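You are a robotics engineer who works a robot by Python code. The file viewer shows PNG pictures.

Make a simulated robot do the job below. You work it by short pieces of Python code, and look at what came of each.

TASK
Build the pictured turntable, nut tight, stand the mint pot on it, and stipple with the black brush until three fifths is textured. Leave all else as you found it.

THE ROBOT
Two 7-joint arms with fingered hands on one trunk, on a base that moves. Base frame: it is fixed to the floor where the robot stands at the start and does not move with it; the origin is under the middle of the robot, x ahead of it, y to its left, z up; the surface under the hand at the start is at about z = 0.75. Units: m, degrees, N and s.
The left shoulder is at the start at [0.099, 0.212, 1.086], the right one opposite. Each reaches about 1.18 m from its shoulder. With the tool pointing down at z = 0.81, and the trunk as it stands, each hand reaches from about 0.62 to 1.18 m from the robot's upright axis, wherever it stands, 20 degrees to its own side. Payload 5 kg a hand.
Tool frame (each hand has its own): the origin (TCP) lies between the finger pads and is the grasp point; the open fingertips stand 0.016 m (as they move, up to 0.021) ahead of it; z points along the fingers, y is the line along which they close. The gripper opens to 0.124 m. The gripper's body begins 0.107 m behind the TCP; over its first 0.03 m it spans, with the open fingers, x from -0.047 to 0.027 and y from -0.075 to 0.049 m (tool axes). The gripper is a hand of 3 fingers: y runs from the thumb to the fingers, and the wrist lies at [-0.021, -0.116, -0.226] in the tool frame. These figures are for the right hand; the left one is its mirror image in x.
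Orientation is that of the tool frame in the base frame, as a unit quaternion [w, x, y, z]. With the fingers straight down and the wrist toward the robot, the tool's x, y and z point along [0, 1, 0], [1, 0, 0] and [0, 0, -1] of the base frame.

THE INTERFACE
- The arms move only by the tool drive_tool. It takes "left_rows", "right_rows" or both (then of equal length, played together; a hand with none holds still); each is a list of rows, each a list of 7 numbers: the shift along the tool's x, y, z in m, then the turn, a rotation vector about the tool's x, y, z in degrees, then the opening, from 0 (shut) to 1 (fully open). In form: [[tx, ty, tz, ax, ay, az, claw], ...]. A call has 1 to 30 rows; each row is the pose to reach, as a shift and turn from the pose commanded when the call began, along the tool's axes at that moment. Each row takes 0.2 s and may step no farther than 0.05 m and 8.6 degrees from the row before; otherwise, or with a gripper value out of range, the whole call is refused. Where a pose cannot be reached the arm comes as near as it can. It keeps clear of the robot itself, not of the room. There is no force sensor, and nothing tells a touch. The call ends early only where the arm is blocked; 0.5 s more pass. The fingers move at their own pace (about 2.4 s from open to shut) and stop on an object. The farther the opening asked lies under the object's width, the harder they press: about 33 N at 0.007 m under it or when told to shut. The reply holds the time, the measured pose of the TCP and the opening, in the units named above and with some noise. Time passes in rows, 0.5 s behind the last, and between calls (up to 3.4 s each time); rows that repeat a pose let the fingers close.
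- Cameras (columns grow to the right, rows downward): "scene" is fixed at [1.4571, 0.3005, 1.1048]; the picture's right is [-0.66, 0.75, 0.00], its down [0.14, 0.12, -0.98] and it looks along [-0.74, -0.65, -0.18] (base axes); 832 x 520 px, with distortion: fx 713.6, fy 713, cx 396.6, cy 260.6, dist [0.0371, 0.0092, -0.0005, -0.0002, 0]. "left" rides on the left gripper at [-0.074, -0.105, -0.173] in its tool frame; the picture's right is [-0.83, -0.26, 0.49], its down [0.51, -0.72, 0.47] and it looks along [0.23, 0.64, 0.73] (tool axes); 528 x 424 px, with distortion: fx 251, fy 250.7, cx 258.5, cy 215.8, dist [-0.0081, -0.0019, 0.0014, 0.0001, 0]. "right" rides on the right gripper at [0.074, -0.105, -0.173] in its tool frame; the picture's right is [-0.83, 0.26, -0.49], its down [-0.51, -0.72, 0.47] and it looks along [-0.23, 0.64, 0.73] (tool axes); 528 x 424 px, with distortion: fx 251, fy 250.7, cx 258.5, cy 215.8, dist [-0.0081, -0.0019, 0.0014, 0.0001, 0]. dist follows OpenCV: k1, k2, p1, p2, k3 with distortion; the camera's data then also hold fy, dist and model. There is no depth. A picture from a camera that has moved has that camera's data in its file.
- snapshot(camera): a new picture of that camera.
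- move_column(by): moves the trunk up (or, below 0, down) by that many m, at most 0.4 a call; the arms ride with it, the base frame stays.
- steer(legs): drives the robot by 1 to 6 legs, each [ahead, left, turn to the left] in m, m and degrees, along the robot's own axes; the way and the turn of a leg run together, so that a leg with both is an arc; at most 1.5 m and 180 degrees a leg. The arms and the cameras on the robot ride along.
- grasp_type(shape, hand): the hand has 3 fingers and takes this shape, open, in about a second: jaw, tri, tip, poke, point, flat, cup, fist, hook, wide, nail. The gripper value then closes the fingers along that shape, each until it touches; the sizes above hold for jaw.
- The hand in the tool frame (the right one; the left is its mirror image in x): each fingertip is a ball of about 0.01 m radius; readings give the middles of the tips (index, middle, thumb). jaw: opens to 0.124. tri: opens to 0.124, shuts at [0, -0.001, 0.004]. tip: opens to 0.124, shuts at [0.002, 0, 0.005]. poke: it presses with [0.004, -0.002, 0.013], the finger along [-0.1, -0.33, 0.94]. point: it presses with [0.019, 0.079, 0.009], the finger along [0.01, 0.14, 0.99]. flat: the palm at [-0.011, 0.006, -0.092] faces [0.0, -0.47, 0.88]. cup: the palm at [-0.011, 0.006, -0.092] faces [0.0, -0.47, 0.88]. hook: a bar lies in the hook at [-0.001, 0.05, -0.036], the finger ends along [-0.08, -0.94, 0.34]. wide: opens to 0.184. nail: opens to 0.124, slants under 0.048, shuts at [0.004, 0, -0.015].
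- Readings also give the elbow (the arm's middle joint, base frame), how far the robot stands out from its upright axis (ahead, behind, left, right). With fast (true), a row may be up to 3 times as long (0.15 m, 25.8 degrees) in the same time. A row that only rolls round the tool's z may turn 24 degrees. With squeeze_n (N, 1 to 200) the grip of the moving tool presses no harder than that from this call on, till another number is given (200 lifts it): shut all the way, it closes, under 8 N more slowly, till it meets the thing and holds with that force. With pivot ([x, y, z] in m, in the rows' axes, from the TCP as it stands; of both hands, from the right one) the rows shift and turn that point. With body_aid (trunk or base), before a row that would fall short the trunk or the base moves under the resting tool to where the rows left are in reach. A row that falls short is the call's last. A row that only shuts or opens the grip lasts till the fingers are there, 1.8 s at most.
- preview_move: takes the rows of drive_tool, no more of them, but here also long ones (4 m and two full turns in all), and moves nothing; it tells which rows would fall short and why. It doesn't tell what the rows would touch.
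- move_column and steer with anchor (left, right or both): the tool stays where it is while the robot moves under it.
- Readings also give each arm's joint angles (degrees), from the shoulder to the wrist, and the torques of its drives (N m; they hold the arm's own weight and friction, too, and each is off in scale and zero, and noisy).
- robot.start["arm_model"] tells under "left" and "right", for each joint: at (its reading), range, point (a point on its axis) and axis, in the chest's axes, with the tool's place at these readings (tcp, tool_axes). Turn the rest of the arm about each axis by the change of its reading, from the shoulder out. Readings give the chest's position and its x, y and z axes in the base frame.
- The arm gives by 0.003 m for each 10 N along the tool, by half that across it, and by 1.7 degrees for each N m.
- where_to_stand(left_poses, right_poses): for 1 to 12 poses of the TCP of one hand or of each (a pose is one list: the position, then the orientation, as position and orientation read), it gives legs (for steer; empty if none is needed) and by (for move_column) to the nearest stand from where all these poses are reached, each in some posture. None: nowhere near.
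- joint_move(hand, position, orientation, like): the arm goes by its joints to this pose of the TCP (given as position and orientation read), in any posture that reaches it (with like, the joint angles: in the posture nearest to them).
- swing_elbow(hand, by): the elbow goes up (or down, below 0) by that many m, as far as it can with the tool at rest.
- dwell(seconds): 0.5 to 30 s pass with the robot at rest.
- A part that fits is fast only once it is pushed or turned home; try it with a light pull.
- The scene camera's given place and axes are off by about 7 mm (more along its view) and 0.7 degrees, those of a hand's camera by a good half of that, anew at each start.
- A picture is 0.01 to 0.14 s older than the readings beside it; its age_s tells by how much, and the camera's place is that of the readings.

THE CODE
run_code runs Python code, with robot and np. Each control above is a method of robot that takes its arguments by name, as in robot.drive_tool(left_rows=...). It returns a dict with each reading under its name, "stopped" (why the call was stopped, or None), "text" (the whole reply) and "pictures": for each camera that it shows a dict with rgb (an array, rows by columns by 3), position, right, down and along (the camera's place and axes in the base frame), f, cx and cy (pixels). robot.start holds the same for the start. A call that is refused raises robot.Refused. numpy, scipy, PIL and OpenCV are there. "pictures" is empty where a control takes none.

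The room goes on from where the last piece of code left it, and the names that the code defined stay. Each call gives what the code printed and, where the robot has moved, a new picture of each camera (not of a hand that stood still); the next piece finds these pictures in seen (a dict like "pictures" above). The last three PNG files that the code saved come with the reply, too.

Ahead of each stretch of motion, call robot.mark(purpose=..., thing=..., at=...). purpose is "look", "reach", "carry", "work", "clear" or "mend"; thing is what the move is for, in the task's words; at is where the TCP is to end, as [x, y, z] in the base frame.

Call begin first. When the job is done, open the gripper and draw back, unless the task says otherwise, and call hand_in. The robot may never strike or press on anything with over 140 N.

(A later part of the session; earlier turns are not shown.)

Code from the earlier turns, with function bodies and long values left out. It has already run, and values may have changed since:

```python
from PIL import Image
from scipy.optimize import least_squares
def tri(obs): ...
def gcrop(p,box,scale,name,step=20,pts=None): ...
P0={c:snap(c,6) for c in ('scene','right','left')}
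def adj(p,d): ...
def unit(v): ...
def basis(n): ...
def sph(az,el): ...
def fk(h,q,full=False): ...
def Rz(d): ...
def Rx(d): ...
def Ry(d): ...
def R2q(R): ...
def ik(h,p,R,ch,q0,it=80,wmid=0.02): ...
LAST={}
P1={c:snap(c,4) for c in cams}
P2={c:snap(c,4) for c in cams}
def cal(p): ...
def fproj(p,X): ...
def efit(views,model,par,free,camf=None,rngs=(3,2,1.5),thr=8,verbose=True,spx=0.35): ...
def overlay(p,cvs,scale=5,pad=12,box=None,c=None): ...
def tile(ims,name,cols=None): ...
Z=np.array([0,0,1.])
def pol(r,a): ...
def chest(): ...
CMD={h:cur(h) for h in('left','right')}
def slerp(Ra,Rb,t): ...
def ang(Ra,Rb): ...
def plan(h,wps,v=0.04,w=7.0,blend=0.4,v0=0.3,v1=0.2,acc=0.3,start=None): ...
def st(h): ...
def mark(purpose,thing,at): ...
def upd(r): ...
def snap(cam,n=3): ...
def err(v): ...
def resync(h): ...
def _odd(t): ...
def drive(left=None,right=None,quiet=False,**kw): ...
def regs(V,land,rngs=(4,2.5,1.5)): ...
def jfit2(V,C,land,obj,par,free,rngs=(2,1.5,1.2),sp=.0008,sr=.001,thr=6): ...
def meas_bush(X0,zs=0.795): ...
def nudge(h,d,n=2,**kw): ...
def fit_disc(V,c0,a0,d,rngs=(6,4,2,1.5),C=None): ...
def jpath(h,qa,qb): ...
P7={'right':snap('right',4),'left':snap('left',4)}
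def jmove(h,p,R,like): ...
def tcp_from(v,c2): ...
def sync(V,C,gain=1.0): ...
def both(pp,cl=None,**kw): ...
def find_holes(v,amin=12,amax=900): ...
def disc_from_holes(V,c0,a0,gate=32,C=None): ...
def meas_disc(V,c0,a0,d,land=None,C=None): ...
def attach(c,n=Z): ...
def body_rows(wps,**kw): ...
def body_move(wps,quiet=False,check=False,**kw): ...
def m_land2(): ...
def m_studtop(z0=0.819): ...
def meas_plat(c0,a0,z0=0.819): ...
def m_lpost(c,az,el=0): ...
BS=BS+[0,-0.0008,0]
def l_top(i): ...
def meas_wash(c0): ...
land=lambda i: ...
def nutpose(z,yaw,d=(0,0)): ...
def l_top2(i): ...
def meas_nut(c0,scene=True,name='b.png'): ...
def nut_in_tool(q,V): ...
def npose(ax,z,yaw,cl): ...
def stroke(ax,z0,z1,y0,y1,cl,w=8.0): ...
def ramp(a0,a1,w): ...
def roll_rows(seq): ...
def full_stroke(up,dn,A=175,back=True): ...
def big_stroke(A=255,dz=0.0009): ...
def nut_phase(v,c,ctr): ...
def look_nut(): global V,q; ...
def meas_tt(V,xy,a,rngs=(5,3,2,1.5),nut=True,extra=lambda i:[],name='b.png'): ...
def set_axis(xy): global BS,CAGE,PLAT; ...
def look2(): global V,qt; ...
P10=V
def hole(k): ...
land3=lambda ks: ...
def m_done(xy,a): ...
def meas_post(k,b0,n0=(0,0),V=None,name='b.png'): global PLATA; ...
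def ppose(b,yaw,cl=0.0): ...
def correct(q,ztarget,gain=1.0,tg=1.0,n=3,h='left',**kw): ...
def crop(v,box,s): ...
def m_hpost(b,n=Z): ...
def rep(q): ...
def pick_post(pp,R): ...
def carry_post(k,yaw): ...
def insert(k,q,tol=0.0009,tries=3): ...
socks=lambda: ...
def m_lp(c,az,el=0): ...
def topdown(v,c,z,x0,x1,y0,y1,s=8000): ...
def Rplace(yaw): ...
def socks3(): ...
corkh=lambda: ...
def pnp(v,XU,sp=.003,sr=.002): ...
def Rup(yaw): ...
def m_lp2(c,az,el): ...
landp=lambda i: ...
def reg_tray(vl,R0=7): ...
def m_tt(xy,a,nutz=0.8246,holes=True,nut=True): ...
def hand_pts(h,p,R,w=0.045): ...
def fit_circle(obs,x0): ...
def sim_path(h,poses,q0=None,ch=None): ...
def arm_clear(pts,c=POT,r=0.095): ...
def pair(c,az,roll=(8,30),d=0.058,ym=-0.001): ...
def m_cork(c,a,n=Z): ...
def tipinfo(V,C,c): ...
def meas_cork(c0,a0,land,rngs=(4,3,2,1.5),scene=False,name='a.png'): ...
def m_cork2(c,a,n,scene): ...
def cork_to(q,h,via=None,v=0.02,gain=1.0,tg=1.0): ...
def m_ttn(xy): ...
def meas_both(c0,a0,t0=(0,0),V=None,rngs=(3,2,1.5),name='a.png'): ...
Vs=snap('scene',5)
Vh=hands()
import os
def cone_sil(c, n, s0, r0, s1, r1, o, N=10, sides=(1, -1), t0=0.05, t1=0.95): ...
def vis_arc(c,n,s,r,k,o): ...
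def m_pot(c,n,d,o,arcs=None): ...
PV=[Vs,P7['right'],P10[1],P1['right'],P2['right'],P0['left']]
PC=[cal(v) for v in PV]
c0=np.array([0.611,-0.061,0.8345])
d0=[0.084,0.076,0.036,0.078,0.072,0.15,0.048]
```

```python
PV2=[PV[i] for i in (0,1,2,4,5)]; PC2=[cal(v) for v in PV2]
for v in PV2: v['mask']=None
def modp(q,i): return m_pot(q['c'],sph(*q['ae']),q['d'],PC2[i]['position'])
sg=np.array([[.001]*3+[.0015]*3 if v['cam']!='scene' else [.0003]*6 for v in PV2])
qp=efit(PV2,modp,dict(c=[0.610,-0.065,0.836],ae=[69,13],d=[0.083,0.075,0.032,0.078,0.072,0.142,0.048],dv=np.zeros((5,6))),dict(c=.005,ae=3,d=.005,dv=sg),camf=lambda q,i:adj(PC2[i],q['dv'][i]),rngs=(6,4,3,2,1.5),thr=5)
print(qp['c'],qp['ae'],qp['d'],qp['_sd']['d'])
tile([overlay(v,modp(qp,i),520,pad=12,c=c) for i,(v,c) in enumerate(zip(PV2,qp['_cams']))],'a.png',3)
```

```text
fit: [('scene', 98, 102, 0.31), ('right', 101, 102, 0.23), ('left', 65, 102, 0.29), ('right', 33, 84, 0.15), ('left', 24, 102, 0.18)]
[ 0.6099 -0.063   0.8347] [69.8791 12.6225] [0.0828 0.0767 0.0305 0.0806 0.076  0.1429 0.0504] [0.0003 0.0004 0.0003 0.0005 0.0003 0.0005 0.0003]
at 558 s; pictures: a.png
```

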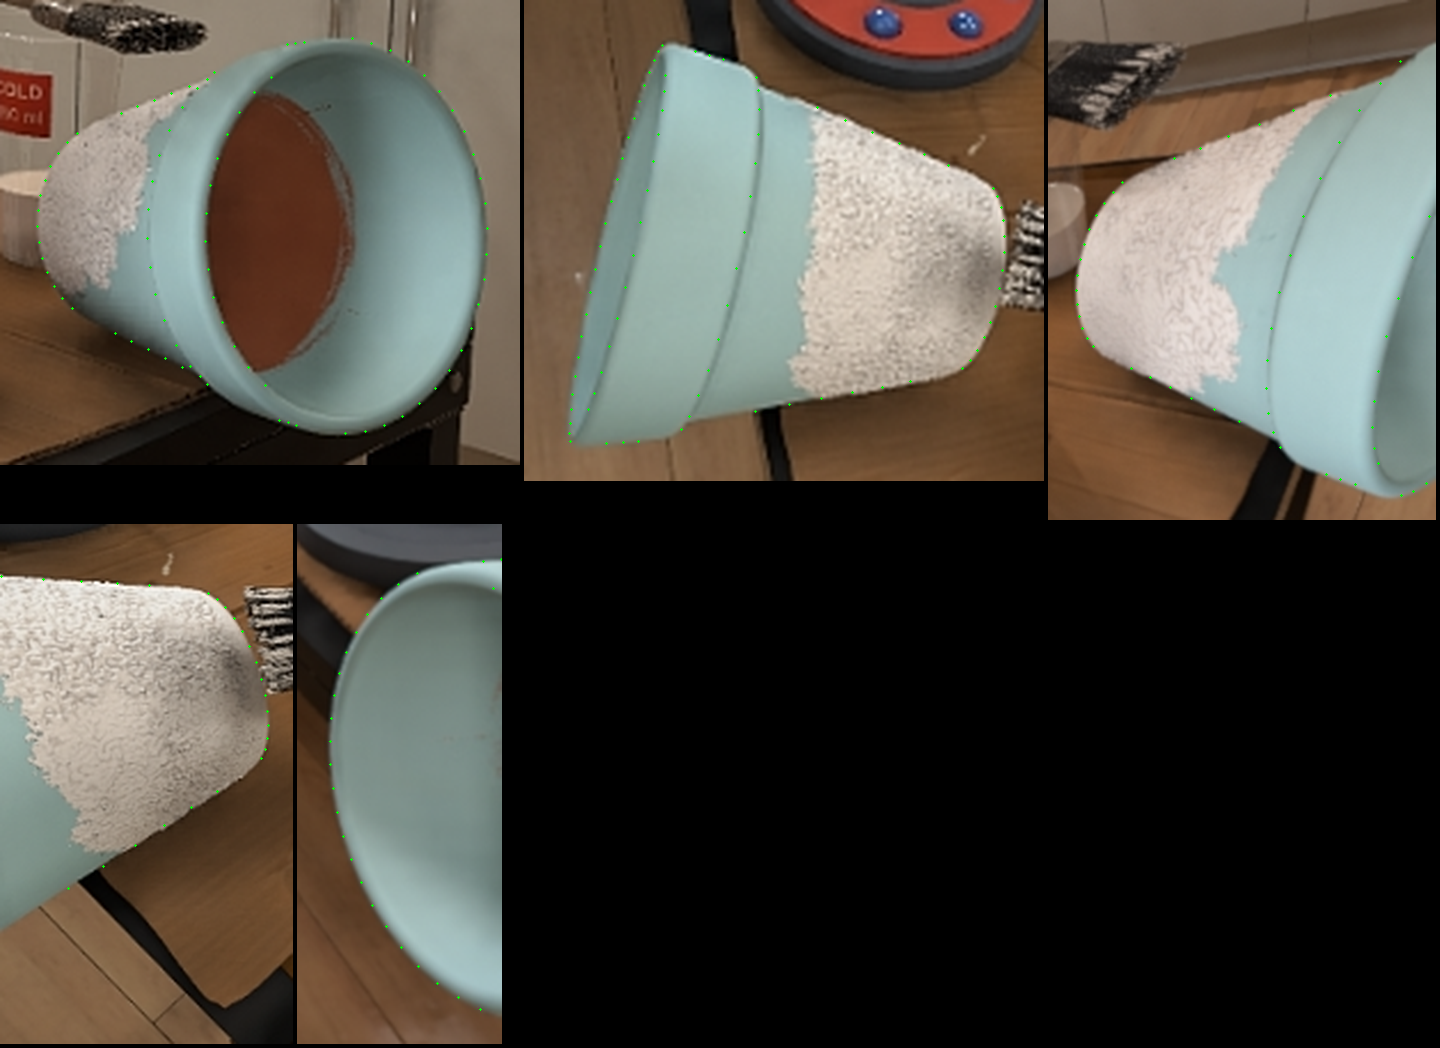

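```python
POTC=qp['c'].copy(); POTN=sph(*qp['ae']); POTD=qp['d'].copy()
gcrop(Vs,(495,235,605,360),7,'a.png',step=10)
gcrop(P7['right'],(160,205,290,295),8,'b.png',step=10)
gcrop(P10[1],(280,10,425,140),7,'c.png',step=10)
```

```text
at 558 s; pictures: a.png, b.png, c.png
```

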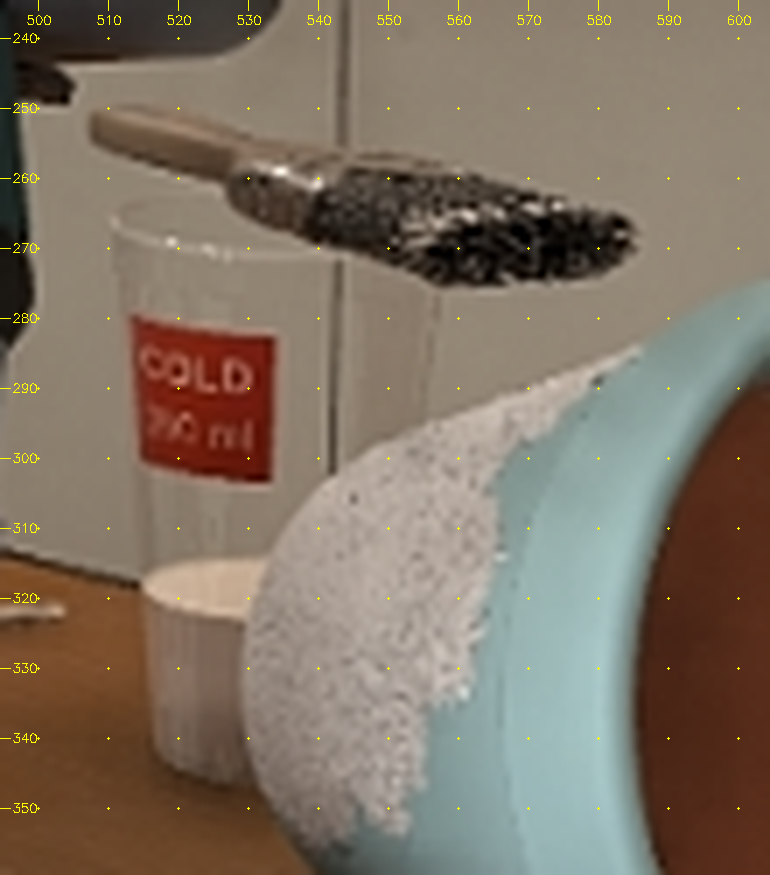

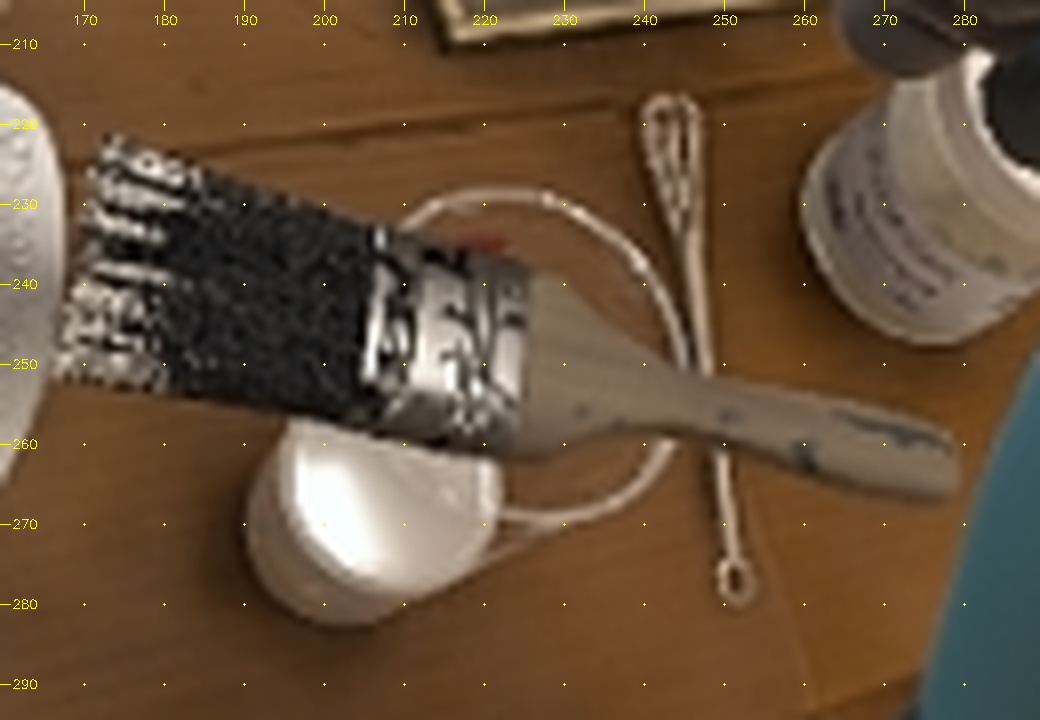

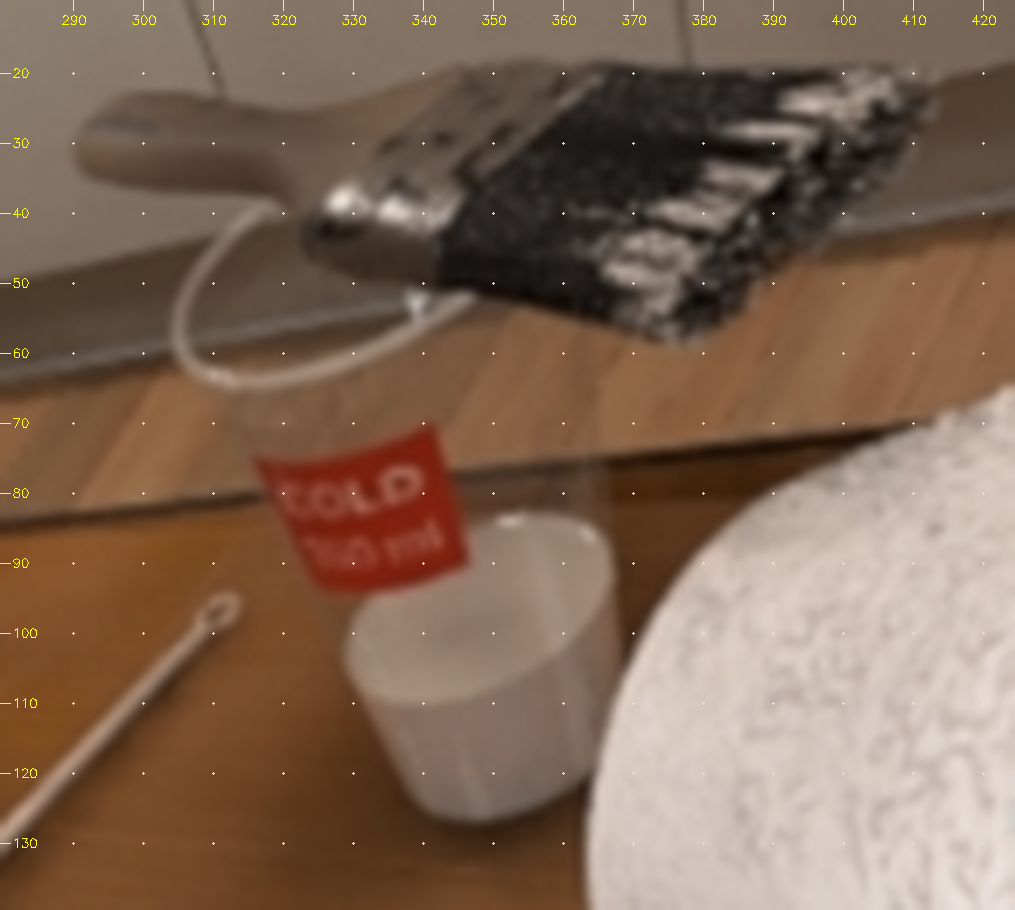

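```python
cs_,c7,c10=qp['_cams'][:3]
print('handle end',tri([(cs_,(508.5,252.3)),(c7,(279,262.5)),(c10,(290.5,29))]))
print('tip +x corner',tri([(cs_,(556,270.5)),(c7,(172,222.5)),(c10,(377,55))]))
print('tip -x corner',tri([(cs_,(584.5,268.5)),(c7,(167,250.5)),(c10,(411,24))]))
print('ferrule front +x',tri([(cs_,(538.5,265)),(c7,(207,233.3)),(c10,(342.5,46.5))]))
print('ferrule back +x',tri([(cs_,(527.5,262)),(c7,(225,238)),(c10,(323.5,42))]))
def m_cup(xy,d):
    zr,rr,zp,rp,rb=d; B=np.array([xy[0],xy[1],0])
    return [('c',B+Z*zr,Z,rr,'all',50),('c',B+Z*zp,Z,rp,'all',40),('c',B+Z*0.755,Z,rb,'near',14)]
tile([overlay(v,m_cup((0.48,-0.28),[0.88,0.036,0.795,0.029,0.025]),520,pad=12,c=c) for v,c in zip(PV2[:3],(cs_,c7,c10))],'a.png',3)
```

```text
handle end (array([ 0.428 , -0.365 ,  0.8828]), [array([ 0.4, -0.4]), array([ 0.6, -0.4]), array([0.6, 1. ])])
tip +x corner (array([ 0.5563, -0.2021,  0.8915]), [array([0.1, 0.3]), array([-0.2, -0. ]), array([-0.5, -0.5])])
tip -x corner (array([ 0.5156, -0.1789,  0.8908]), [array([0. , 0.4]), array([ 0.2, -0.3]), array([ 0.4, -0.7])])
ferrule front +x (array([ 0.5227, -0.2501,  0.8891]), [array([ 0.4, -0.2]), array([-0.2,  0.2]), array([-0.8,  0.5])])
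ferrule back +x (array([ 0.5053, -0.2793,  0.8887]), [array([ 0.8, -0.9]), array([ 0.6, -0.2]), array([0.3, 2. ])])
at 558 s; pictures: a.png
```

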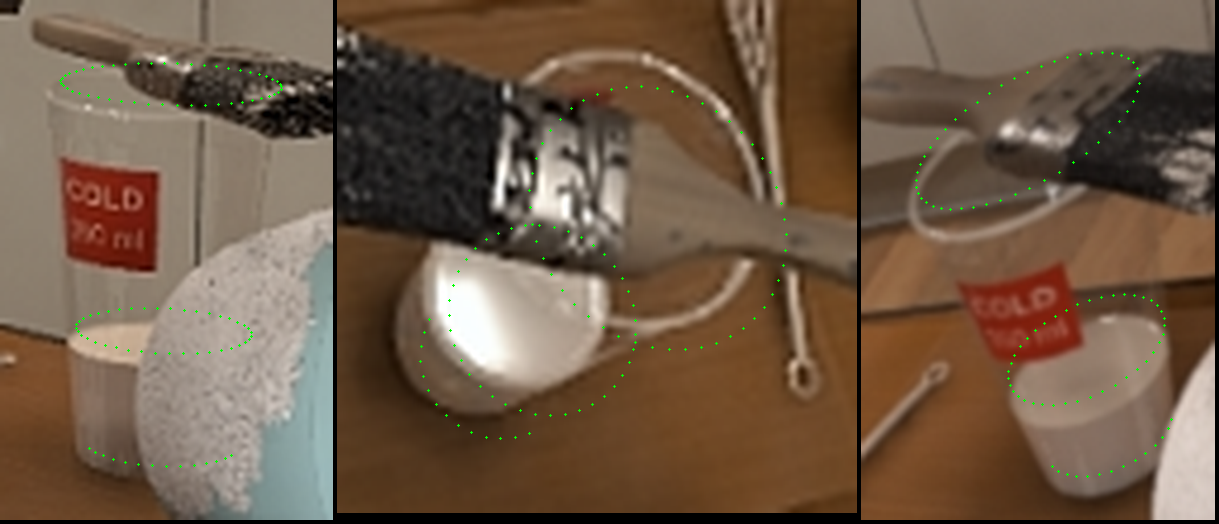

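```python
def circ_res(c,uvs,C,r,n=Z):
    e1,e2,n=basis(n); t=np.radians(np.arange(0,360,1.)); U=fproj(c,C+r*(np.outer(np.cos(t),e1)+np.outer(np.sin(t),e2)))
    out=[]
    for uv in uvs:
        d=np.linalg.norm(U-np.array(uv),axis=1); i=d.argmin(); tt=unit(np.r_[U[(i+1)%360]-U[i-1],0])[:2]; out.append((np.array(uv)-U[i])@np.array([-tt[1],tt[0]]))
    return out
rim={0:[(510.5,266),(519,269.3),(525,270.3),(535,270.8)],1:[(211,232.5),(222,228.4),(232,231),(239.5,237),(245,249),(242.5,261),(235,267.5),(225,269.2)],2:[(317,39),(307,48.5),(305,57),(311,63.5),(320,63.8),(333,59.5),(346,52.3)]}
pst={0:[(515,319),(521,322),(528,323),(522,315.2),(530,314.3)],1:[(196,263),(198.5,273),(205,278),(211,279),(218.5,275.5),(222,268)],2:[(329,103),(332,108.5),(340,110),(352,107),(362,100.5),(367,92),(364,85.5),(355,83)]}
bot={0:[(517,341.5),(521,345),(528,346.7)],1:[(190.5,271),(194,279),(203,282.7)],2:[(340,124.5),(347,127),(356,125),(362,121)]}
Cs=(cs_,c7,c10)
def f(x):
    B=np.array([x[0],x[1],0]); r=[]
    for i in range(3):
        r+=circ_res(Cs[i],rim[i],B+Z*x[2],x[3])+circ_res(Cs[i],pst[i],B+Z*x[4],x[5])+circ_res(Cs[i],bot[i],B+Z*x[6],x[7])
    return np.array(r)
s=least_squares(f,[0.49,-0.277,0.876,0.036,0.791,0.028,0.755,0.025],x_scale=.001,diff_step=1e-4,loss='soft_l1'); print(s.x,np.abs(s.fun).mean())
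CUP=np.array([s.x[0],s.x[1],0]); CUPD=s.x[2:]
tile([overlay(v,m_cup(s.x[:2],[s.x[2],s.x[3],s.x[4],s.x[5],s.x[7]]),520,pad=12,c=c) for v,c in zip(PV2[:3],Cs)],'a.png',3)
tipc=(np.array([0.5563,-0.2021,0.8915])+np.array([0.5156,-0.1789,0.8908]))/2; hend=np.array([0.428,-0.365,0.8828]); b=tipc-hend; print(np.linalg.norm(b),np.degrees(np.arctan2(b[1],b[0])),np.degrees(np.arcsin(b[2]/np.linalg.norm(b))))
Image.fromarray(topdown(P7['right'],c7,0.888,0.40,0.58,-0.39,-0.16,4000)).save('b.png')
```

```text
[ 0.4902 -0.2766  0.8783  0.0376  0.7927  0.0286  0.7535  0.0246] 0.2606448138494924
0.2053610844342228 58.258043807069605 2.330293893940732
at 558 s; pictures: a.png, b.png
```

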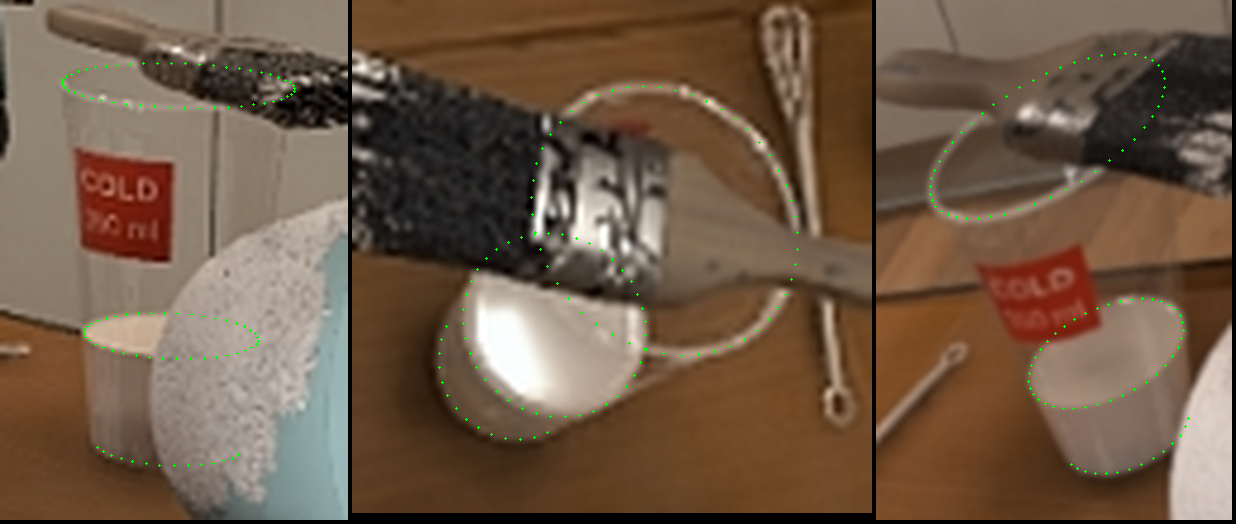

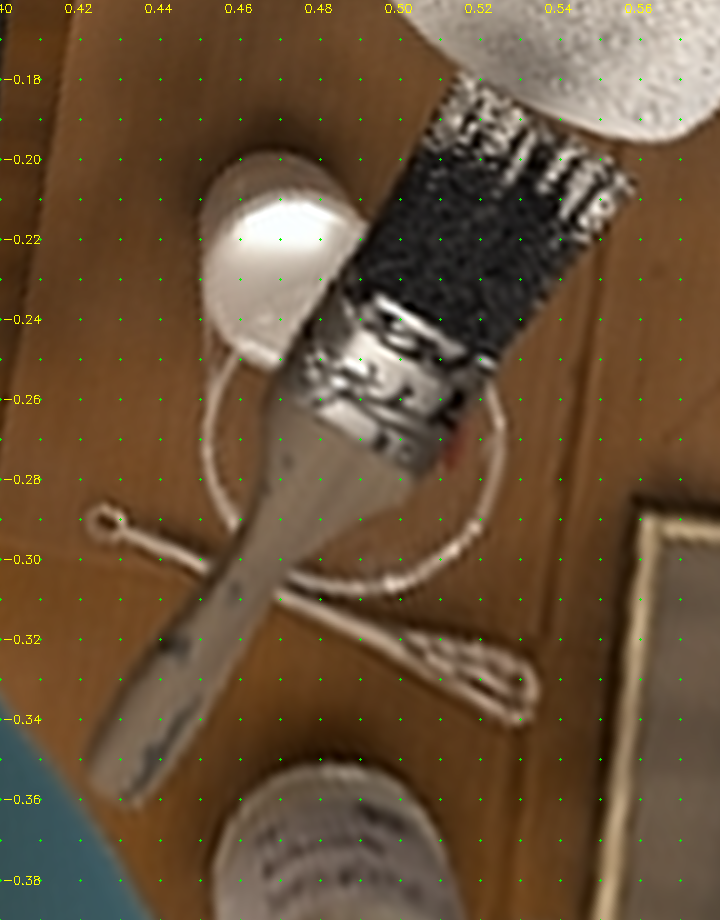

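```python
BR0=dict(tip=tipc.copy(),end=hend.copy())
def potR(az,el):
    # pot frame: z = axis out of the opening, x = lateral to robot's left, y = z cross x
    n=sph(az,el); l=pol(1,az-90); return np.c_[l,np.cross(n,l),n]
def rim_pose(c,Rp,a,depth=0.022,t=8,out=0.0,pitch=0,rm=0.0772):
    n=Rp[:,2]; u=Rp@pol(1,a); tt=np.radians(t)
    z=-n*np.cos(tt)-u*np.sin(tt); y=-u*np.cos(tt)+n*np.sin(tt); R=np.c_[np.cross(y,z),y,z]@Ry(pitch)
    tipmid=c-n*depth+u*rm
    return tipmid-R[:,2]*(0.004+out),R
CH0=chest(); RB0=np.array(LAST['robot x, y, heading'])
def chest_for(x,y,hd,dz=0):
    Rr=Rz(hd-RB0[2]); return Rr@(CH0[0]-np.r_[RB0[:2],0])+np.array([x,y,dz]),Rr@CH0[1]
RP0=potR(69.88,12.62)
HP=0.144
CPL=np.r_[BS[:2],0.8594+HP]
def keyposes(azf=90):
    K={}
    for h,a in(('left',0),('right',180)):
        K[h]=[rim_pose(POTC,RP0,a,out=0.06),rim_pose(POTC,RP0,a),rim_pose(np.array([0.65,-0.07,0.90]),potR(72,50),a),rim_pose(np.array([0.66,-0.125,0.94]),potR(76,90),a),rim_pose(CPL+Z*0.03,potR(azf,90),a),rim_pose(CPL,potR(azf,90),a)]
    return K
K=keyposes()
def chain(h,poses,ch,q0,n=6):
    out=[]; q=np.array(q0,float)
    for (p0,R0),(p1,R1) in zip(poses[:-1],poses[1:]):
        m=max(2,int(max(np.linalg.norm(p1-p0)/0.04,ang(R0,R1)/9)))
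        s=sim_path(h,[(p0+(p1-p0)*(i+1)/m,slerp(R0,R1,(i+1)/m)) for i in range(m)],q,ch); q=s[-1][0]
        out.append((q,max(x[1] for x in s),min(x[2] for x in s),s[-1][3]))
    return out
for (x,y,hd) in [(0.6818,0.504,-77.5),(0.66,0.62,-85),(0.70,0.66,-95),(0.72,0.70,-100)]:
    ch=chest_for(x,y,hd); print('stand',x,y,hd)
    d=np.array([x,y,0])-np.r_[RB0[:2],0]; Rr=Rz(hd-RB0[2])
    for h in K:
        p0=Rr@(CMD[h][0]+Z*0.12-np.r_[RB0[:2],0])+np.array([x,y,0]); R0=Rr@CMD[h][1]
        q0=ik(h,p0,R0,ch,LAST[h+'_joint angles'],wmid=0)[0]
        for q,e,m,pts in chain(h,[(p0,R0)]+K[h],ch,q0): print('  ',h,q.round(),round(e,4),round(m),'el',pts[3].round(2),'wr',pts[5].round(2))
```

```text
stand 0.6818 0.504 -77.5
   left [ 124.   48. -118.  135.  -59.  -16.   49.] 0.0 6 el [1.31 0.19 1.07] wr [0.91 0.08 0.91]
   left [ 121.   42. -114.  128.  -60.  -15.   52.] 0.0 12 el [1.28 0.15 1.05] wr [0.88 0.03 0.9 ]
   left [ 154.   36. -127.  124.  -24.    9.   68.] 0.0 15 el [1.24 0.15 1.26] wr [ 0.9  -0.04  1.06]
   left [ 158.   21. -131.   98.   -7.   48.   90.] 0.0 11 el [1.14 0.1  1.32] wr [ 0.87 -0.2   1.13]
   left [ 162.   28. -135.   81.   -6.   62.   93.] 0.0 8 el [1.18 0.14 1.33] wr [ 1.05 -0.27  1.22]
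   left [ 160.   28. -135.   82.   -6.   60.   92.] 0.0 9 el [1.19 0.13 1.32] wr [ 1.05 -0.27  1.19]
   right [ 125.   93. -147.  144.  -53.  -64.   20.] 0.2386 0 el [0.03 0.26 1.06] wr [0.39 0.17 0.82]
   right [ 129.   87. -143.  144.  -47.  -63.   25.] 0.1808 0 el [0.04 0.21 1.07] wr [0.41 0.12 0.85]
   right [ 147.   91. -120.  144.   37.  -47.    9.] 0.2079 0 el [0.03 0.23 1.09] wr [0.42 0.02 1.05]
   right [ 153.   79. -114.  129.  110.  -46.  -21.] 0.0707 0 el [0.07 0.15 1.14] wr [ 0.44 -0.09  1.13]
   right [ 148.   49. -105.   99.  131.  -52.  -39.] 0.0 18 el [ 0.23 -0.02  1.21] wr [ 0.6  -0.27  1.22]
   right [ 146.   50. -106.  100.  129.  -50.  -39.] 0.0 23 el [ 0.23 -0.02  1.2 ] wr [ 0.6  -0.27  1.19]
stand 0.66 0.62 -85
   left [ 99.  57. -84. 124. -64.   5.  51.] 0.0 14 el [1.28 0.31 0.97] wr [0.91 0.08 0.91]
   left [ 98.  50. -82. 116. -63.   7.  50.] 0.0 24 el [1.25 0.27 0.94] wr [0.88 0.03 0.9 ]
   left [ 136.   48. -108.  111.  -51.   27.   87.] 0.0 27 el [1.24 0.23 1.15] wr [ 0.9  -0.04  1.06]
   left [ 141.   32. -109.   82.  -32.   64.  104.] 0.0 29 el [1.14 0.15 1.19] wr [ 0.87 -0.2   1.13]
   left [ 144.   34. -109.   59.  -29.   77.  103.] 0.0 26 el [1.15 0.16 1.21] wr [ 1.05 -0.27  1.22]
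   left [ 142.   35. -109.   61.  -30.   76.  102.] 0.0 27 el [1.16 0.16 1.2 ] wr [ 1.05 -0.27  1.19]
   right [ 142.   55. -147.  144.  -33.  -74.   37.] 0.0492 0 el [0.1  0.19 1.15] wr [0.47 0.21 0.9 ]
   right [ 143.   55. -146.  141.  -33.  -67.   41.] 0.0065 0 el [0.1  0.19 1.15] wr [0.46 0.18 0.9 ]
   right [ 169.   52. -147.  137.   17.  -30.   47.] 0.0 0 el [0.11 0.23 1.28] wr [0.47 0.1  1.06]
   right [ 170.   42. -147.  108.  -14.   28.  113.] 0.1311 0 el [0.18 0.19 1.33] wr [ 0.45 -0.09  1.13]
   right [ 157.   20. -131.   70.   -8.   53.  109.] 0.0 2 el [0.35 0.09 1.31] wr [ 0.6  -0.27  1.22]
   right [ 155.   21. -132.   71.   -9.   51.  108.] 0.0 14 el [0.35 0.08 1.3 ] wr [ 0.6  -0.27  1.19]
stand 0.7 0.66 -95
   left [101.  64. -87. 124. -69.  -1.  59.] 0.0 14 el [1.29 0.29 0.99] wr [0.91 0.08 0.91]
   left [ 97.  57. -80. 116. -69.   3.  57.] 0.0 24 el [1.26 0.25 0.96] wr [0.88 0.03 0.9 ]
   left [ 139.   55. -111.  110.  -53.   26.   90.] 0.0 28 el [1.25 0.22 1.15] wr [ 0.9  -0.04  1.06]
   left [ 141.   40. -111.   81.  -33.   63.  105.] 0.0 28 el [1.15 0.14 1.19] wr [ 0.87 -0.2   1.13]
   left [ 145.   42. -111.   60.  -31.   76.  105.] 0.0 25 el [1.17 0.16 1.21] wr [ 1.05 -0.27  1.22]
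   left [ 143.   43. -111.   61.  -31.   75.  104.] 0.0 26 el [1.17 0.16 1.19] wr [ 1.05 -0.27  1.19]
   right [ 145.   45. -145.  139.  -32.  -64.   45.] 0.0 2 el [0.13 0.27 1.18] wr [0.47 0.24 0.91]
   right [ 144.   44. -143.  131.  -33.  -58.   49.] 0.0 3 el [0.13 0.26 1.18] wr [0.46 0.18 0.9 ]
   right [ 166.   39. -144.  126.    7.  -20.   60.] 0.0 3 el [0.17 0.29 1.32] wr [0.47 0.1  1.06]
   right [ 165.   27. -147.   95.    6.   35.   95.] 0.0424 0 el [0.25 0.25 1.35] wr [ 0.44 -0.09  1.13]
   right [ 152.    3. -138.   49.    7.   65.   99.] 0.0 2 el [0.44 0.14 1.28] wr [ 0.6  -0.27  1.22]
   right [ 151.    3. -139.   51.    7.   63.   97.] 0.0 8 el [0.44 0.14 1.27] wr [ 0.6  -0.27  1.19]
stand 0.72 0.7 -100
   left [ 95.  66. -78. 120. -70.   1.  60.] 0.0 16 el [1.29 0.3  0.98] wr [0.91 0.08 0.91]
   left [ 91.  58. -72. 112. -69.   6.  57.] 0.0 28 el [1.25 0.27 0.94] wr [0.88 0.03 0.9 ]
   left [129.  59. -98. 107. -61.  32.  95.] 0.0 31 el [1.25 0.23 1.1 ] wr [ 0.9  -0.04  1.06]
   left [134.  43. -99.  76. -42.  69. 109.] 0.0 36 el [1.14 0.15 1.14] wr [ 0.87 -0.2   1.13]
   left [139.  44. -99.  53. -40.  81. 108.] 0.0 31 el [1.15 0.16 1.17] wr [ 1.05 -0.27  1.22]
   left [137.  45. -99.  55. -40.  79. 107.] 0.0 32 el [1.16 0.16 1.16] wr [ 1.05 -0.27  1.19]
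   right [ 144.   41. -140.  132.  -32.  -57.   48.] 0.0 7 el [0.14 0.33 1.18] wr [0.47 0.24 0.91]
   right [ 142.   39. -139.  123.  -34.  -51.   52.] 0.0 8 el [0.15 0.32 1.18] wr [0.46 0.18 0.9 ]
   right [ 162.   33. -141.  117.    3.  -13.   64.] 0.0 6 el [0.2  0.34 1.32] wr [0.47 0.1  1.06]
   right [ 161.   17. -147.   83.   12.   42.   90.] 0.0094 0 el [0.3  0.28 1.34] wr [ 0.44 -0.09  1.13]
   right [ 138.  -14. -143.    9.   11.   86.   99.] 0.0002 1 el [0.55 0.17 1.16] wr [ 0.6  -0.27  1.22]
   right [ 140.  -11. -143.   19.   11.   80.   97.] 0.0 4 el [0.53 0.17 1.18] wr [ 0.6  -0.27  1.19]
at 558 s; pictures: none, as the robot has not moved
```

```python
print({k:robot.start[k] for k in robot.start if 'chest' in k or 'trunk' in k or 'heading' in k})
print(robot.start['text'][:3000])
def Pq(p,R): return [float(a) for a in p]+R2q(R)
r=robot.where_to_stand(left_poses=[Pq(*a) for a in K['left']],right_poses=[Pq(*a) for a in K['right']]); print(r['text'])
```

```text
{'trunk travel left (down, up)': [-0.275, 0.288], 'robot x, y, heading': [0.0004, 0.0018, -0.0], 'chest position': [0.084, -0.0005, 1.0989], 'chest axes': [[0.8074, 0.0, -0.59], [0.0, 1.0, 0.0], [0.59, 0.0, 0.8074]]}
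t: 0.0
left_position: [0.6202, 0.1577, 0.9519]
left_orientation: [-0.001, 0.707, 0.708, 0.0]
left_width: 0.1238
left_shape: jaw
left_fingertips: [[-0.0091, 0.071, 0.0035], [0.0162, 0.0706, 0.0046], [-0.0002, -0.0721, 0.0025]]
left_joint angles: [92.1, 42.2, -35.5, 135.3, 51.2, -115.2, 59.5]
left_joint torques: [34.28, 7.36, 15.5, -0.24, -0.18, 0.65, 0.16]
left_elbow: [0.4222, 0.5197, 0.9021]
right_position: [0.6328, -0.429, 0.9657]
right_orientation: [0.001, 0.708, 0.707, 0.0]
right_width: 0.1233
right_shape: jaw
right_fingertips: [[0.0091, 0.0706, 0.004], [-0.0154, 0.0722, 0.0051], [-0.0005, -0.0721, 0.0019]]
right_joint angles: [36.2, 122.6, -5.5, 124.5, 88.1, -37.7, 45.1]
right_joint torques: [19.29, 26.51, 15.12, -7.25, -0.45, 1.05, 0.06]
right_elbow: [0.1336, -0.6166, 1.3402]
trunk travel left (down, up): [-0.275, 0.288]
robot x, y, heading: [0.0004, 0.0018, -0.0]
stands out: [0.729, 0.297, 0.61, 0.712]
chest position: [0.084, -0.0005, 1.0989]
chest axes: [[0.8074, 0.0, -0.59], [0.0, 1.0, 0.0], [0.59, 0.0, 0.8074]]
legs: [[0.075, 0.075, 0.0]]
by: 0.2
at 558 s; pictures: scene
```

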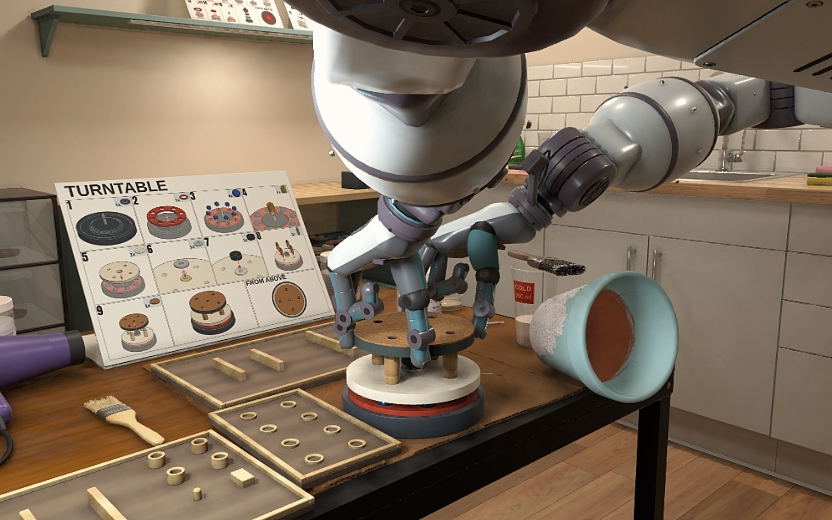

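```python
def chest_for(x,y,hd,dz=0):
    p=35.76-59*dz; return np.array([x,y,1.1057+dz])+pol(0.081-0.44*dz,hd),Rz(hd)@Ry(p)
def sim2(h,poses,q0,ch):
    q=np.array(q0,float); out=[]
    for p,R,*_ in poses:
        q,e,m,el=ik(h,p,R,ch,q,it=20,wmid=0.02); out.append((q.copy(),e,m,fk(h,q,True)[2]@ch[1].T+ch[0]))
    return out
def chain(h,poses,ch,q0):
    out=[]; q=np.array(q0,float)
    for (p0,R0),(p1,R1) in zip(poses[:-1],poses[1:]):
        m=max(2,int(max(np.linalg.norm(p1-p0)/0.05,ang(R0,R1)/12)))
        s=sim2(h,[(p0+(p1-p0)*(i+1)/m,slerp(R0,R1,(i+1)/m)) for i in range(m)],q,ch); q=s[-1][0]
        out.append((q,max(x[1] for x in s),min(x[2] for x in s),s[-1][3]))
    return out
def Rxz(x,z):
    x=unit(x); z=unit(np.array(z)-x*(x@np.array(z))); return np.c_[x,np.cross(z,x),z]
bx=unit(BR0['tip']-BR0['end']); GB=0.165
gb=(BR0['tip']-bx*GB,Rxz(bx,-Z))
def dip(zt,az=-100): return (CUP+Z*(zt+GB),Rxz(-Z,pol(1,az)))
def dab(az,z,roll=0,el=12):
    r=0.0504+0.228*(z-0.8594); x=sph(az+180,el); return (np.r_[BS[:2],z]+pol(r,az)-x*GB,Rxz(x,-Z)@Rx(roll))
KR=[(gb[0]+Z*0.1,gb[1]),gb,(gb[0]+Z*0.1,gb[1]),dip(0.9),dip(0.785),dip(0.9),dab(170,0.99),dab(170,0.88),dab(150,0.88)]
def trial(x,y,hd,dz,verbose=True):
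    ch=chest_for(x,y,hd,dz); Rr=Rz(hd-RB0[2]); tot=[]
    for h in K:
        p0=Rr@(CMD[h][0]+Z*max(dz,0.12)-np.r_[RB0[:2],0])+np.array([x,y,0]); R0=Rr@CMD[h][1]
        q0=ik(h,p0,R0,ch,LAST[h+'_joint angles'],wmid=0.02)[0]
        ex=KR if h=='right' else [rim_pose(CPL,potR(90+a,90),0) for a in(-45,45)]
        for q,e,m,pts in chain(h,[(p0,R0)]+K[h]+ex,ch,q0):
            tot.append(m if e<0.002 else -e*1000)
            if verbose: print('  ',h,q.round(),round(e,4),round(m),'el',pts[3].round(2),'wr',pts[5].round(2))
    return np.array(tot)
for a in [(0.6818,0.504,-77.5,0.2),(0.66,0.52,-90,0.2),(0.66,0.55,-90,0.12),(0.66,0.48,-90,0.26),(0.70,0.52,-100,0.2)]:
    print(a,trial(*a,verbose=False).round())
trial(0.66,0.52,-90,0.2);
```

```text
(0.6818, 0.504, -77.5, 0.2) [ 26.  40.  30.  30.  43.  43. -37. -23.   8.  15.   9.  14.  36.  50.  49.  52.  48.  25.  29.  25.  20.  28.  16.]
(0.66, 0.52, -90, 0.2) [   25.    36.    35.    42.    43.    44.   -16. -2051.    14.    20.    16.    22.    43.    42.    46.    48.    45.    33.    37.    33.    21.    27.
    20.]
(0.66, 0.55, -90, 0.12) [ 19.  28.  21.  25.  41.  41. -11. -30.   6.  10.   9.  18.  43.  43.  42.  44.  41.  29.  31.  29.  16.  23.  11.]
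(0.66, 0.48, -90, 0.26) [   28.    42.    38.    43.    45.    46.   -10. -2040.    17.    26.    20.    25.    44.    43.    46.    52.    48.    35.    40.    35.    26.    33.
    27.]
(0.7, 0.52, -100, 0.2) [ 22.  32.  30.  36.  49.  49.   9. -71.  16.  23.  21.  28.  33.  32.  36.  42.  42.  40.  43.  40.  24.  30.  23.]
   left [ 44.  51. -54. 111. -48.  16.  10.] 0.0 25 el [1.22 0.38 1.  ] wr [0.91 0.08 0.91]
   left [ 49.  45. -56. 104. -49.  17.  11.] 0.0 36 el [1.19 0.34 0.98] wr [0.88 0.03 0.9 ]
   left [ 102.   53. -105.  108.  -59.   19.   77.] 0.0 35 el [1.23 0.2  1.22] wr [ 0.9  -0.04  1.06]
   left [104.  40. -95.  85. -52.  59. 104.] 0.0 42 el [1.15 0.13 1.23] wr [ 0.87 -0.2   1.13]
   left [105.  46. -85.  69. -52.  72. 105.] 0.0 43 el [1.19 0.15 1.25] wr [ 1.05 -0.27  1.22]
   left [103.  45. -83.  68. -53.  71. 104.] 0.0 44 el [1.19 0.15 1.23] wr [ 1.05 -0.27  1.19]
   left [108.   7. -91.   2. -57. 115.  46.] 0.0156 0 el [0.89 0.03 1.25] wr [ 0.97 -0.4   1.2 ]
   left [ -58.  -23.  -94.    2.  -62.  115. -172.] 2.0506 0 el [0.65 0.93 1.24] wr [0.5  1.34 1.19]
   right [ 56.  57. -87. 128. -54. -51.  21.] 0.0 14 el [0.07 0.35 1.05] wr [0.47 0.24 0.91]
   right [ 54.  55. -79. 121. -53. -44.  22.] 0.0 20 el [0.08 0.35 1.04] wr [0.46 0.18 0.9 ]
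   right [ 75.  57. -80. 127.  17. -40.   4.] 0.0 16 el [0.07 0.28 1.12] wr [0.47 0.1  1.06]
   right [ 91.  50. -80. 104.  96. -45. -33.] 0.0 22 el [0.1  0.2  1.17] wr [ 0.44 -0.09  1.13]
   right [ 95.  20. -67.  70. 101. -68. -49.] 0.0 43 el [0.31 0.07 1.17] wr [ 0.6  -0.27  1.22]
   right [ 92.  19. -64.  70.  98. -68. -51.] 0.0 42 el [0.32 0.07 1.14] wr [ 0.6  -0.27  1.19]
   right [ 92.  35. -58.  64.  90. -69. -38.] 0.0 46 el [0.2  0.12 1.16] wr [ 0.33 -0.3   1.21]
   right [ 86.  33. -58.  60.  88. -64. -44.] 0.0 48 el [0.21 0.13 1.12] wr [ 0.33 -0.3   1.11]
   right [ 91.  35. -56.  64.  88. -70. -38.] 0.0 45 el [0.2  0.12 1.16] wr [ 0.33 -0.3   1.21]
   right [ 60.  47. -47. 111.  -8. -22. -26.] 0.0 33 el [0.12 0.29 1.03] wr [ 0.42 -0.03  1.09]
   right [ 48.  39. -39. 102. -20. -12. -26.] 0.0 37 el [0.16 0.33 0.96] wr [ 0.42 -0.03  0.97]
   right [ 60.  47. -47. 111.  -9. -22. -25.] 0.0 33 el [0.11 0.29 1.03] wr [ 0.42 -0.03  1.09]
   right [ 55.  12. -22. 107.  12. -94.  40.] 0.0 21 el [0.36 0.24 0.91] wr [ 0.54 -0.08  1.17]
   right [ 52.  15. -30. 100.  10. -81.  46.] 0.0 27 el [0.34 0.26 0.9 ] wr [ 0.56 -0.08  1.06]
   right [ 46.  11. -34. 109.  -7. -95.  66.] 0.0 20 el [0.38 0.3  0.87] wr [ 0.63 -0.    1.06]
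at 558 s; pictures: none, as the robot has not moved
```

```python
mark('clear','cork plate',CMD['left'][0]+Z*0.25)
rows={h:[(CMD[h][0],CMD[h][1],c) for c in (0.78,0.88,0.97)] for h in CMD}
for h in CMD: rows[h]+=plan(h,[(CMD[h][0]+Z*0.035,None,1.0)],v=0.02,start=rows[h][-1])
drive(**rows,squeeze_n=30)
r=upd(robot.move_column(by=0.22)); print(r['stopped'],_odd(r['text']))
for h in CMD: resync(h); st(h)
print(LAST['chest position'],LAST['chest axes'],LAST['trunk travel left (down, up)'],LAST['robot x, y, heading'],LAST['stands out'])
```

```text
t=566.2 left at [ 0.882  -0.2402  0.8865] err mm [-0.   1.7  0.1] deg [ 0. -0.  0.] w 0.1094 q [ 145.   40. -112.  112.   64.  -54.   79.] el [1.26 0.15 1.21]
t=566.2 right at [ 0.7661 -0.2512  0.8898] err mm [ 2.3 -0.1  2.3] deg [0.1 0.3 0. ] w 0.113 q [ 141.   52. -112.  120.   54.  -47.  103.] el [ 0.21 -0.01  1.17]
None []
t=569.5 left at [ 0.8811 -0.2407  1.1061] err mm [-0.6  0.9  0.2] deg [ 0.1  0.1 -0.1] w 0.1094 q [ 94.  38. -70. 104.  54. -76.  59.] el [1.24 0.18 1.22]
t=569.5 right at [ 0.7641 -0.2536  1.1081] err mm [-0.6 -0.6 -0.5] deg [ 0.1  0.  -0. ] w 0.113 q [ 86.  48. -63. 112.  52. -66.  79.] el [0.23 0.03 1.19]
[0.6891, 0.4762, 1.3225] [[0.2028, -0.9227, -0.3279], [0.9767, 0.2146, 0.0001], [0.0703, -0.3202, 0.9447]] [-0.503, 0.061] [0.6818, 0.5038, -77.5] [0.853, 0.26, 0.564, 0.635]
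at 570 s; pictures: scene, right, left
```

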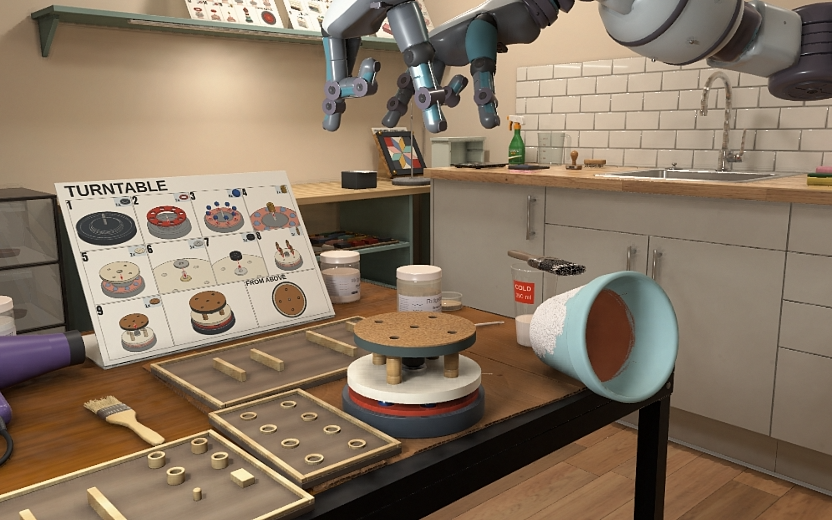

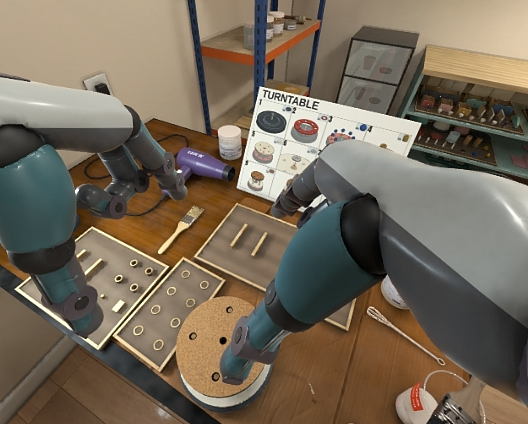

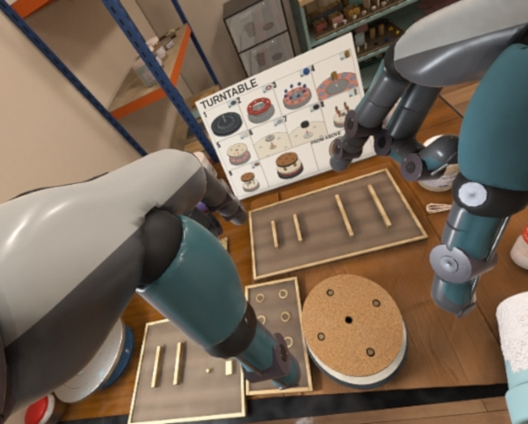

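```python
P20=[snap('right'),snap('left'),snap('scene',5)]
CH0=chest(); RB0=np.array(LAST['robot x, y, heading'])
def chest_for(x,y,hd,dz=0):
    Rr=Rz(hd-RB0[2]); return Rr@(CH0[0]-np.r_[RB0[:2],0])+np.array([x,y,0]),Rr@CH0[1]
def trial(x,y,hd,verbose=True):
    ch=chest_for(x,y,hd); Rr=Rz(hd-RB0[2]); tot=[]
    for h in K:
        p0=Rr@(CMD[h][0]-np.r_[RB0[:2],0])+np.array([x,y,0]); R0=Rr@CMD[h][1]
        q0=LAST[h+'_joint angles']
        ex=KR if h=='right' else [rim_pose(CPL,potR(90+a,90),0) for a in(-15,45,80,110)]
        for q,e,m,pts in chain(h,[(p0,R0)]+K[h]+ex,ch,q0):
            tot.append(m if e<0.002 else -e*1000)
            if verbose: print('  ',h,q.round(),round(e,4),round(m),'el',pts[3].round(2),'wr',pts[5].round(2))
    return np.array(tot)
for a in [(0.6818,0.504,-77.5),(0.6818,0.504,-85),(0.6818,0.504,-92),(0.6818,0.504,-100),(0.68,0.46,-95)]:
    print(a,trial(*a,verbose=False).round())
trial(0.6818,0.504,-94);
```

```text
(0.6818, 0.504, -77.5) [  21.   38.   26.   24.   41.   48.   33.  -45.  -63. -324.    4.   15.    7.   11.   32.   53.   52.   55.   51.   21.   26.   22.   16.   26.   17.]
(0.6818, 0.504, -85) [  20.   34.   24.   22.   42.   50.   35.  -52.  -63. -328.    7.   16.   10.   14.   36.   51.   49.   52.   48.   25.   29.   25.   20.   27.   19.]
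(0.6818, 0.504, -92) [  18.   31.   24.   29.   49.   51.   37.  -61.  -61. -329.    9.   18.   13.   18.   40.   46.   48.   50.   47.   28.   32.   28.   20.   27.   20.]
(0.6818, 0.504, -100) [  15.   28.   25.   29.   44.   46.   35.  -73.  -56. -326.   11.   21.   16.   22.   36.   36.   39.   49.   45.   33.   37.   33.   22.   29.   22.]
(0.68, 0.46, -95) [  14.   26.   21.   25.   42.   46.   36.  -73.  -60. -335.    7.   16.    9.   13.   34.   46.   49.   51.   48.   24.   28.   24.   18.   25.   19.]
   left [ 21.  49. -40. 117. -64.  16.  19.] 0.0 17 el [1.23 0.38 0.98] wr [0.91 0.08 0.91]
   left [ 29.  44. -44. 110. -65.  17.  20.] 0.0 31 el [1.2  0.33 0.97] wr [0.88 0.03 0.9 ]
   left [ 82.  59. -91. 117. -88.  20. 100.] 0.0 27 el [1.26 0.17 1.19] wr [ 0.9  -0.04  1.06]
   left [ 89.  48. -85.  96. -63.  57. 114.] 0.0 32 el [1.2  0.09 1.2 ] wr [ 0.87 -0.2   1.13]
   left [ 94.  56. -79.  84. -57.  66. 112.] 0.0 49 el [1.25 0.13 1.25] wr [ 1.05 -0.27  1.22]
   left [ 92.  56. -80.  83. -57.  65. 110.] 0.0 49 el [1.24 0.13 1.24] wr [ 1.05 -0.27  1.19]
   left [ 94.  48. -80.  72. -54.  78.  95.] 0.0 37 el [1.2  0.08 1.23] wr [ 1.03 -0.32  1.19]
   left [  75.   66.  -64.  113. -107.   45.  172.] 0.0638 0 el [1.3  0.22 1.2 ] wr [ 1.   -0.1   1.19]
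   left [  35.    3.    2.  126. -164.   97.  172.] 0.0604 0 el [0.91 0.27 0.87] wr [ 0.88 -0.03  1.19]
   left [  30.  -12.   -5.  135. -164.   94.  172.] 0.3284 0 el [0.78 0.33 0.86] wr [0.79 0.05 1.21]
   right [ 45.  57. -86. 128. -61. -48.  22.] 0.0 10 el [0.08 0.37 1.06] wr [0.47 0.24 0.91]
   right [ 44.  55. -79. 122. -59. -41.  23.] 0.0 19 el [0.09 0.37 1.05] wr [0.46 0.18 0.9 ]
   right [ 67.  57. -81. 130.  13. -39.   3.] 0.0 14 el [0.07 0.28 1.12] wr [0.47 0.1  1.06]
   right [ 85.  50. -83. 109.  94. -44. -32.] 0.0 19 el [0.1  0.19 1.18] wr [ 0.44 -0.09  1.13]
   right [ 89.  21. -69.  79. 100. -65. -46.] 0.0 41 el [0.29 0.05 1.17] wr [ 0.6  -0.27  1.22]
   right [ 85.  21. -67.  78.  97. -66. -48.] 0.0 44 el [0.3  0.06 1.14] wr [ 0.6  -0.27  1.19]
   right [ 85.  37. -60.  72.  90. -68. -36.] 0.0 47 el [0.18 0.12 1.17] wr [ 0.33 -0.3   1.21]
   right [ 79.  34. -60.  67.  88. -63. -42.] 0.0 50 el [0.2  0.13 1.12] wr [ 0.33 -0.3   1.11]
   right [ 84.  36. -58.  72.  89. -69. -36.] 0.0 46 el [0.18 0.12 1.16] wr [ 0.33 -0.3   1.21]
   right [ 51.  47. -47. 115. -10. -21. -27.] 0.0 29 el [0.12 0.29 1.04] wr [ 0.42 -0.03  1.09]
   right [ 39.  39. -40. 106. -21. -10. -27.] 0.0 34 el [0.17 0.34 0.96] wr [ 0.42 -0.03  0.97]
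   right [ 51.  47. -47. 115. -11. -21. -25.] 0.0 29 el [0.12 0.29 1.04] wr [ 0.42 -0.03  1.09]
   right [ 46.  12. -23. 112.  11. -94.  39.] 0.0 21 el [0.37 0.24 0.91] wr [ 0.54 -0.08  1.17]
   right [ 42.  15. -32. 105.  10. -81.  45.] 0.0 27 el [0.35 0.27 0.9 ] wr [ 0.56 -0.08  1.06]
   right [ 36.  11. -36. 114. -10. -94.  64.] 0.0 21 el [0.39 0.31 0.87] wr [ 0.63 -0.    1.06]
at 572 s; pictures: none, as the robot has not moved
```

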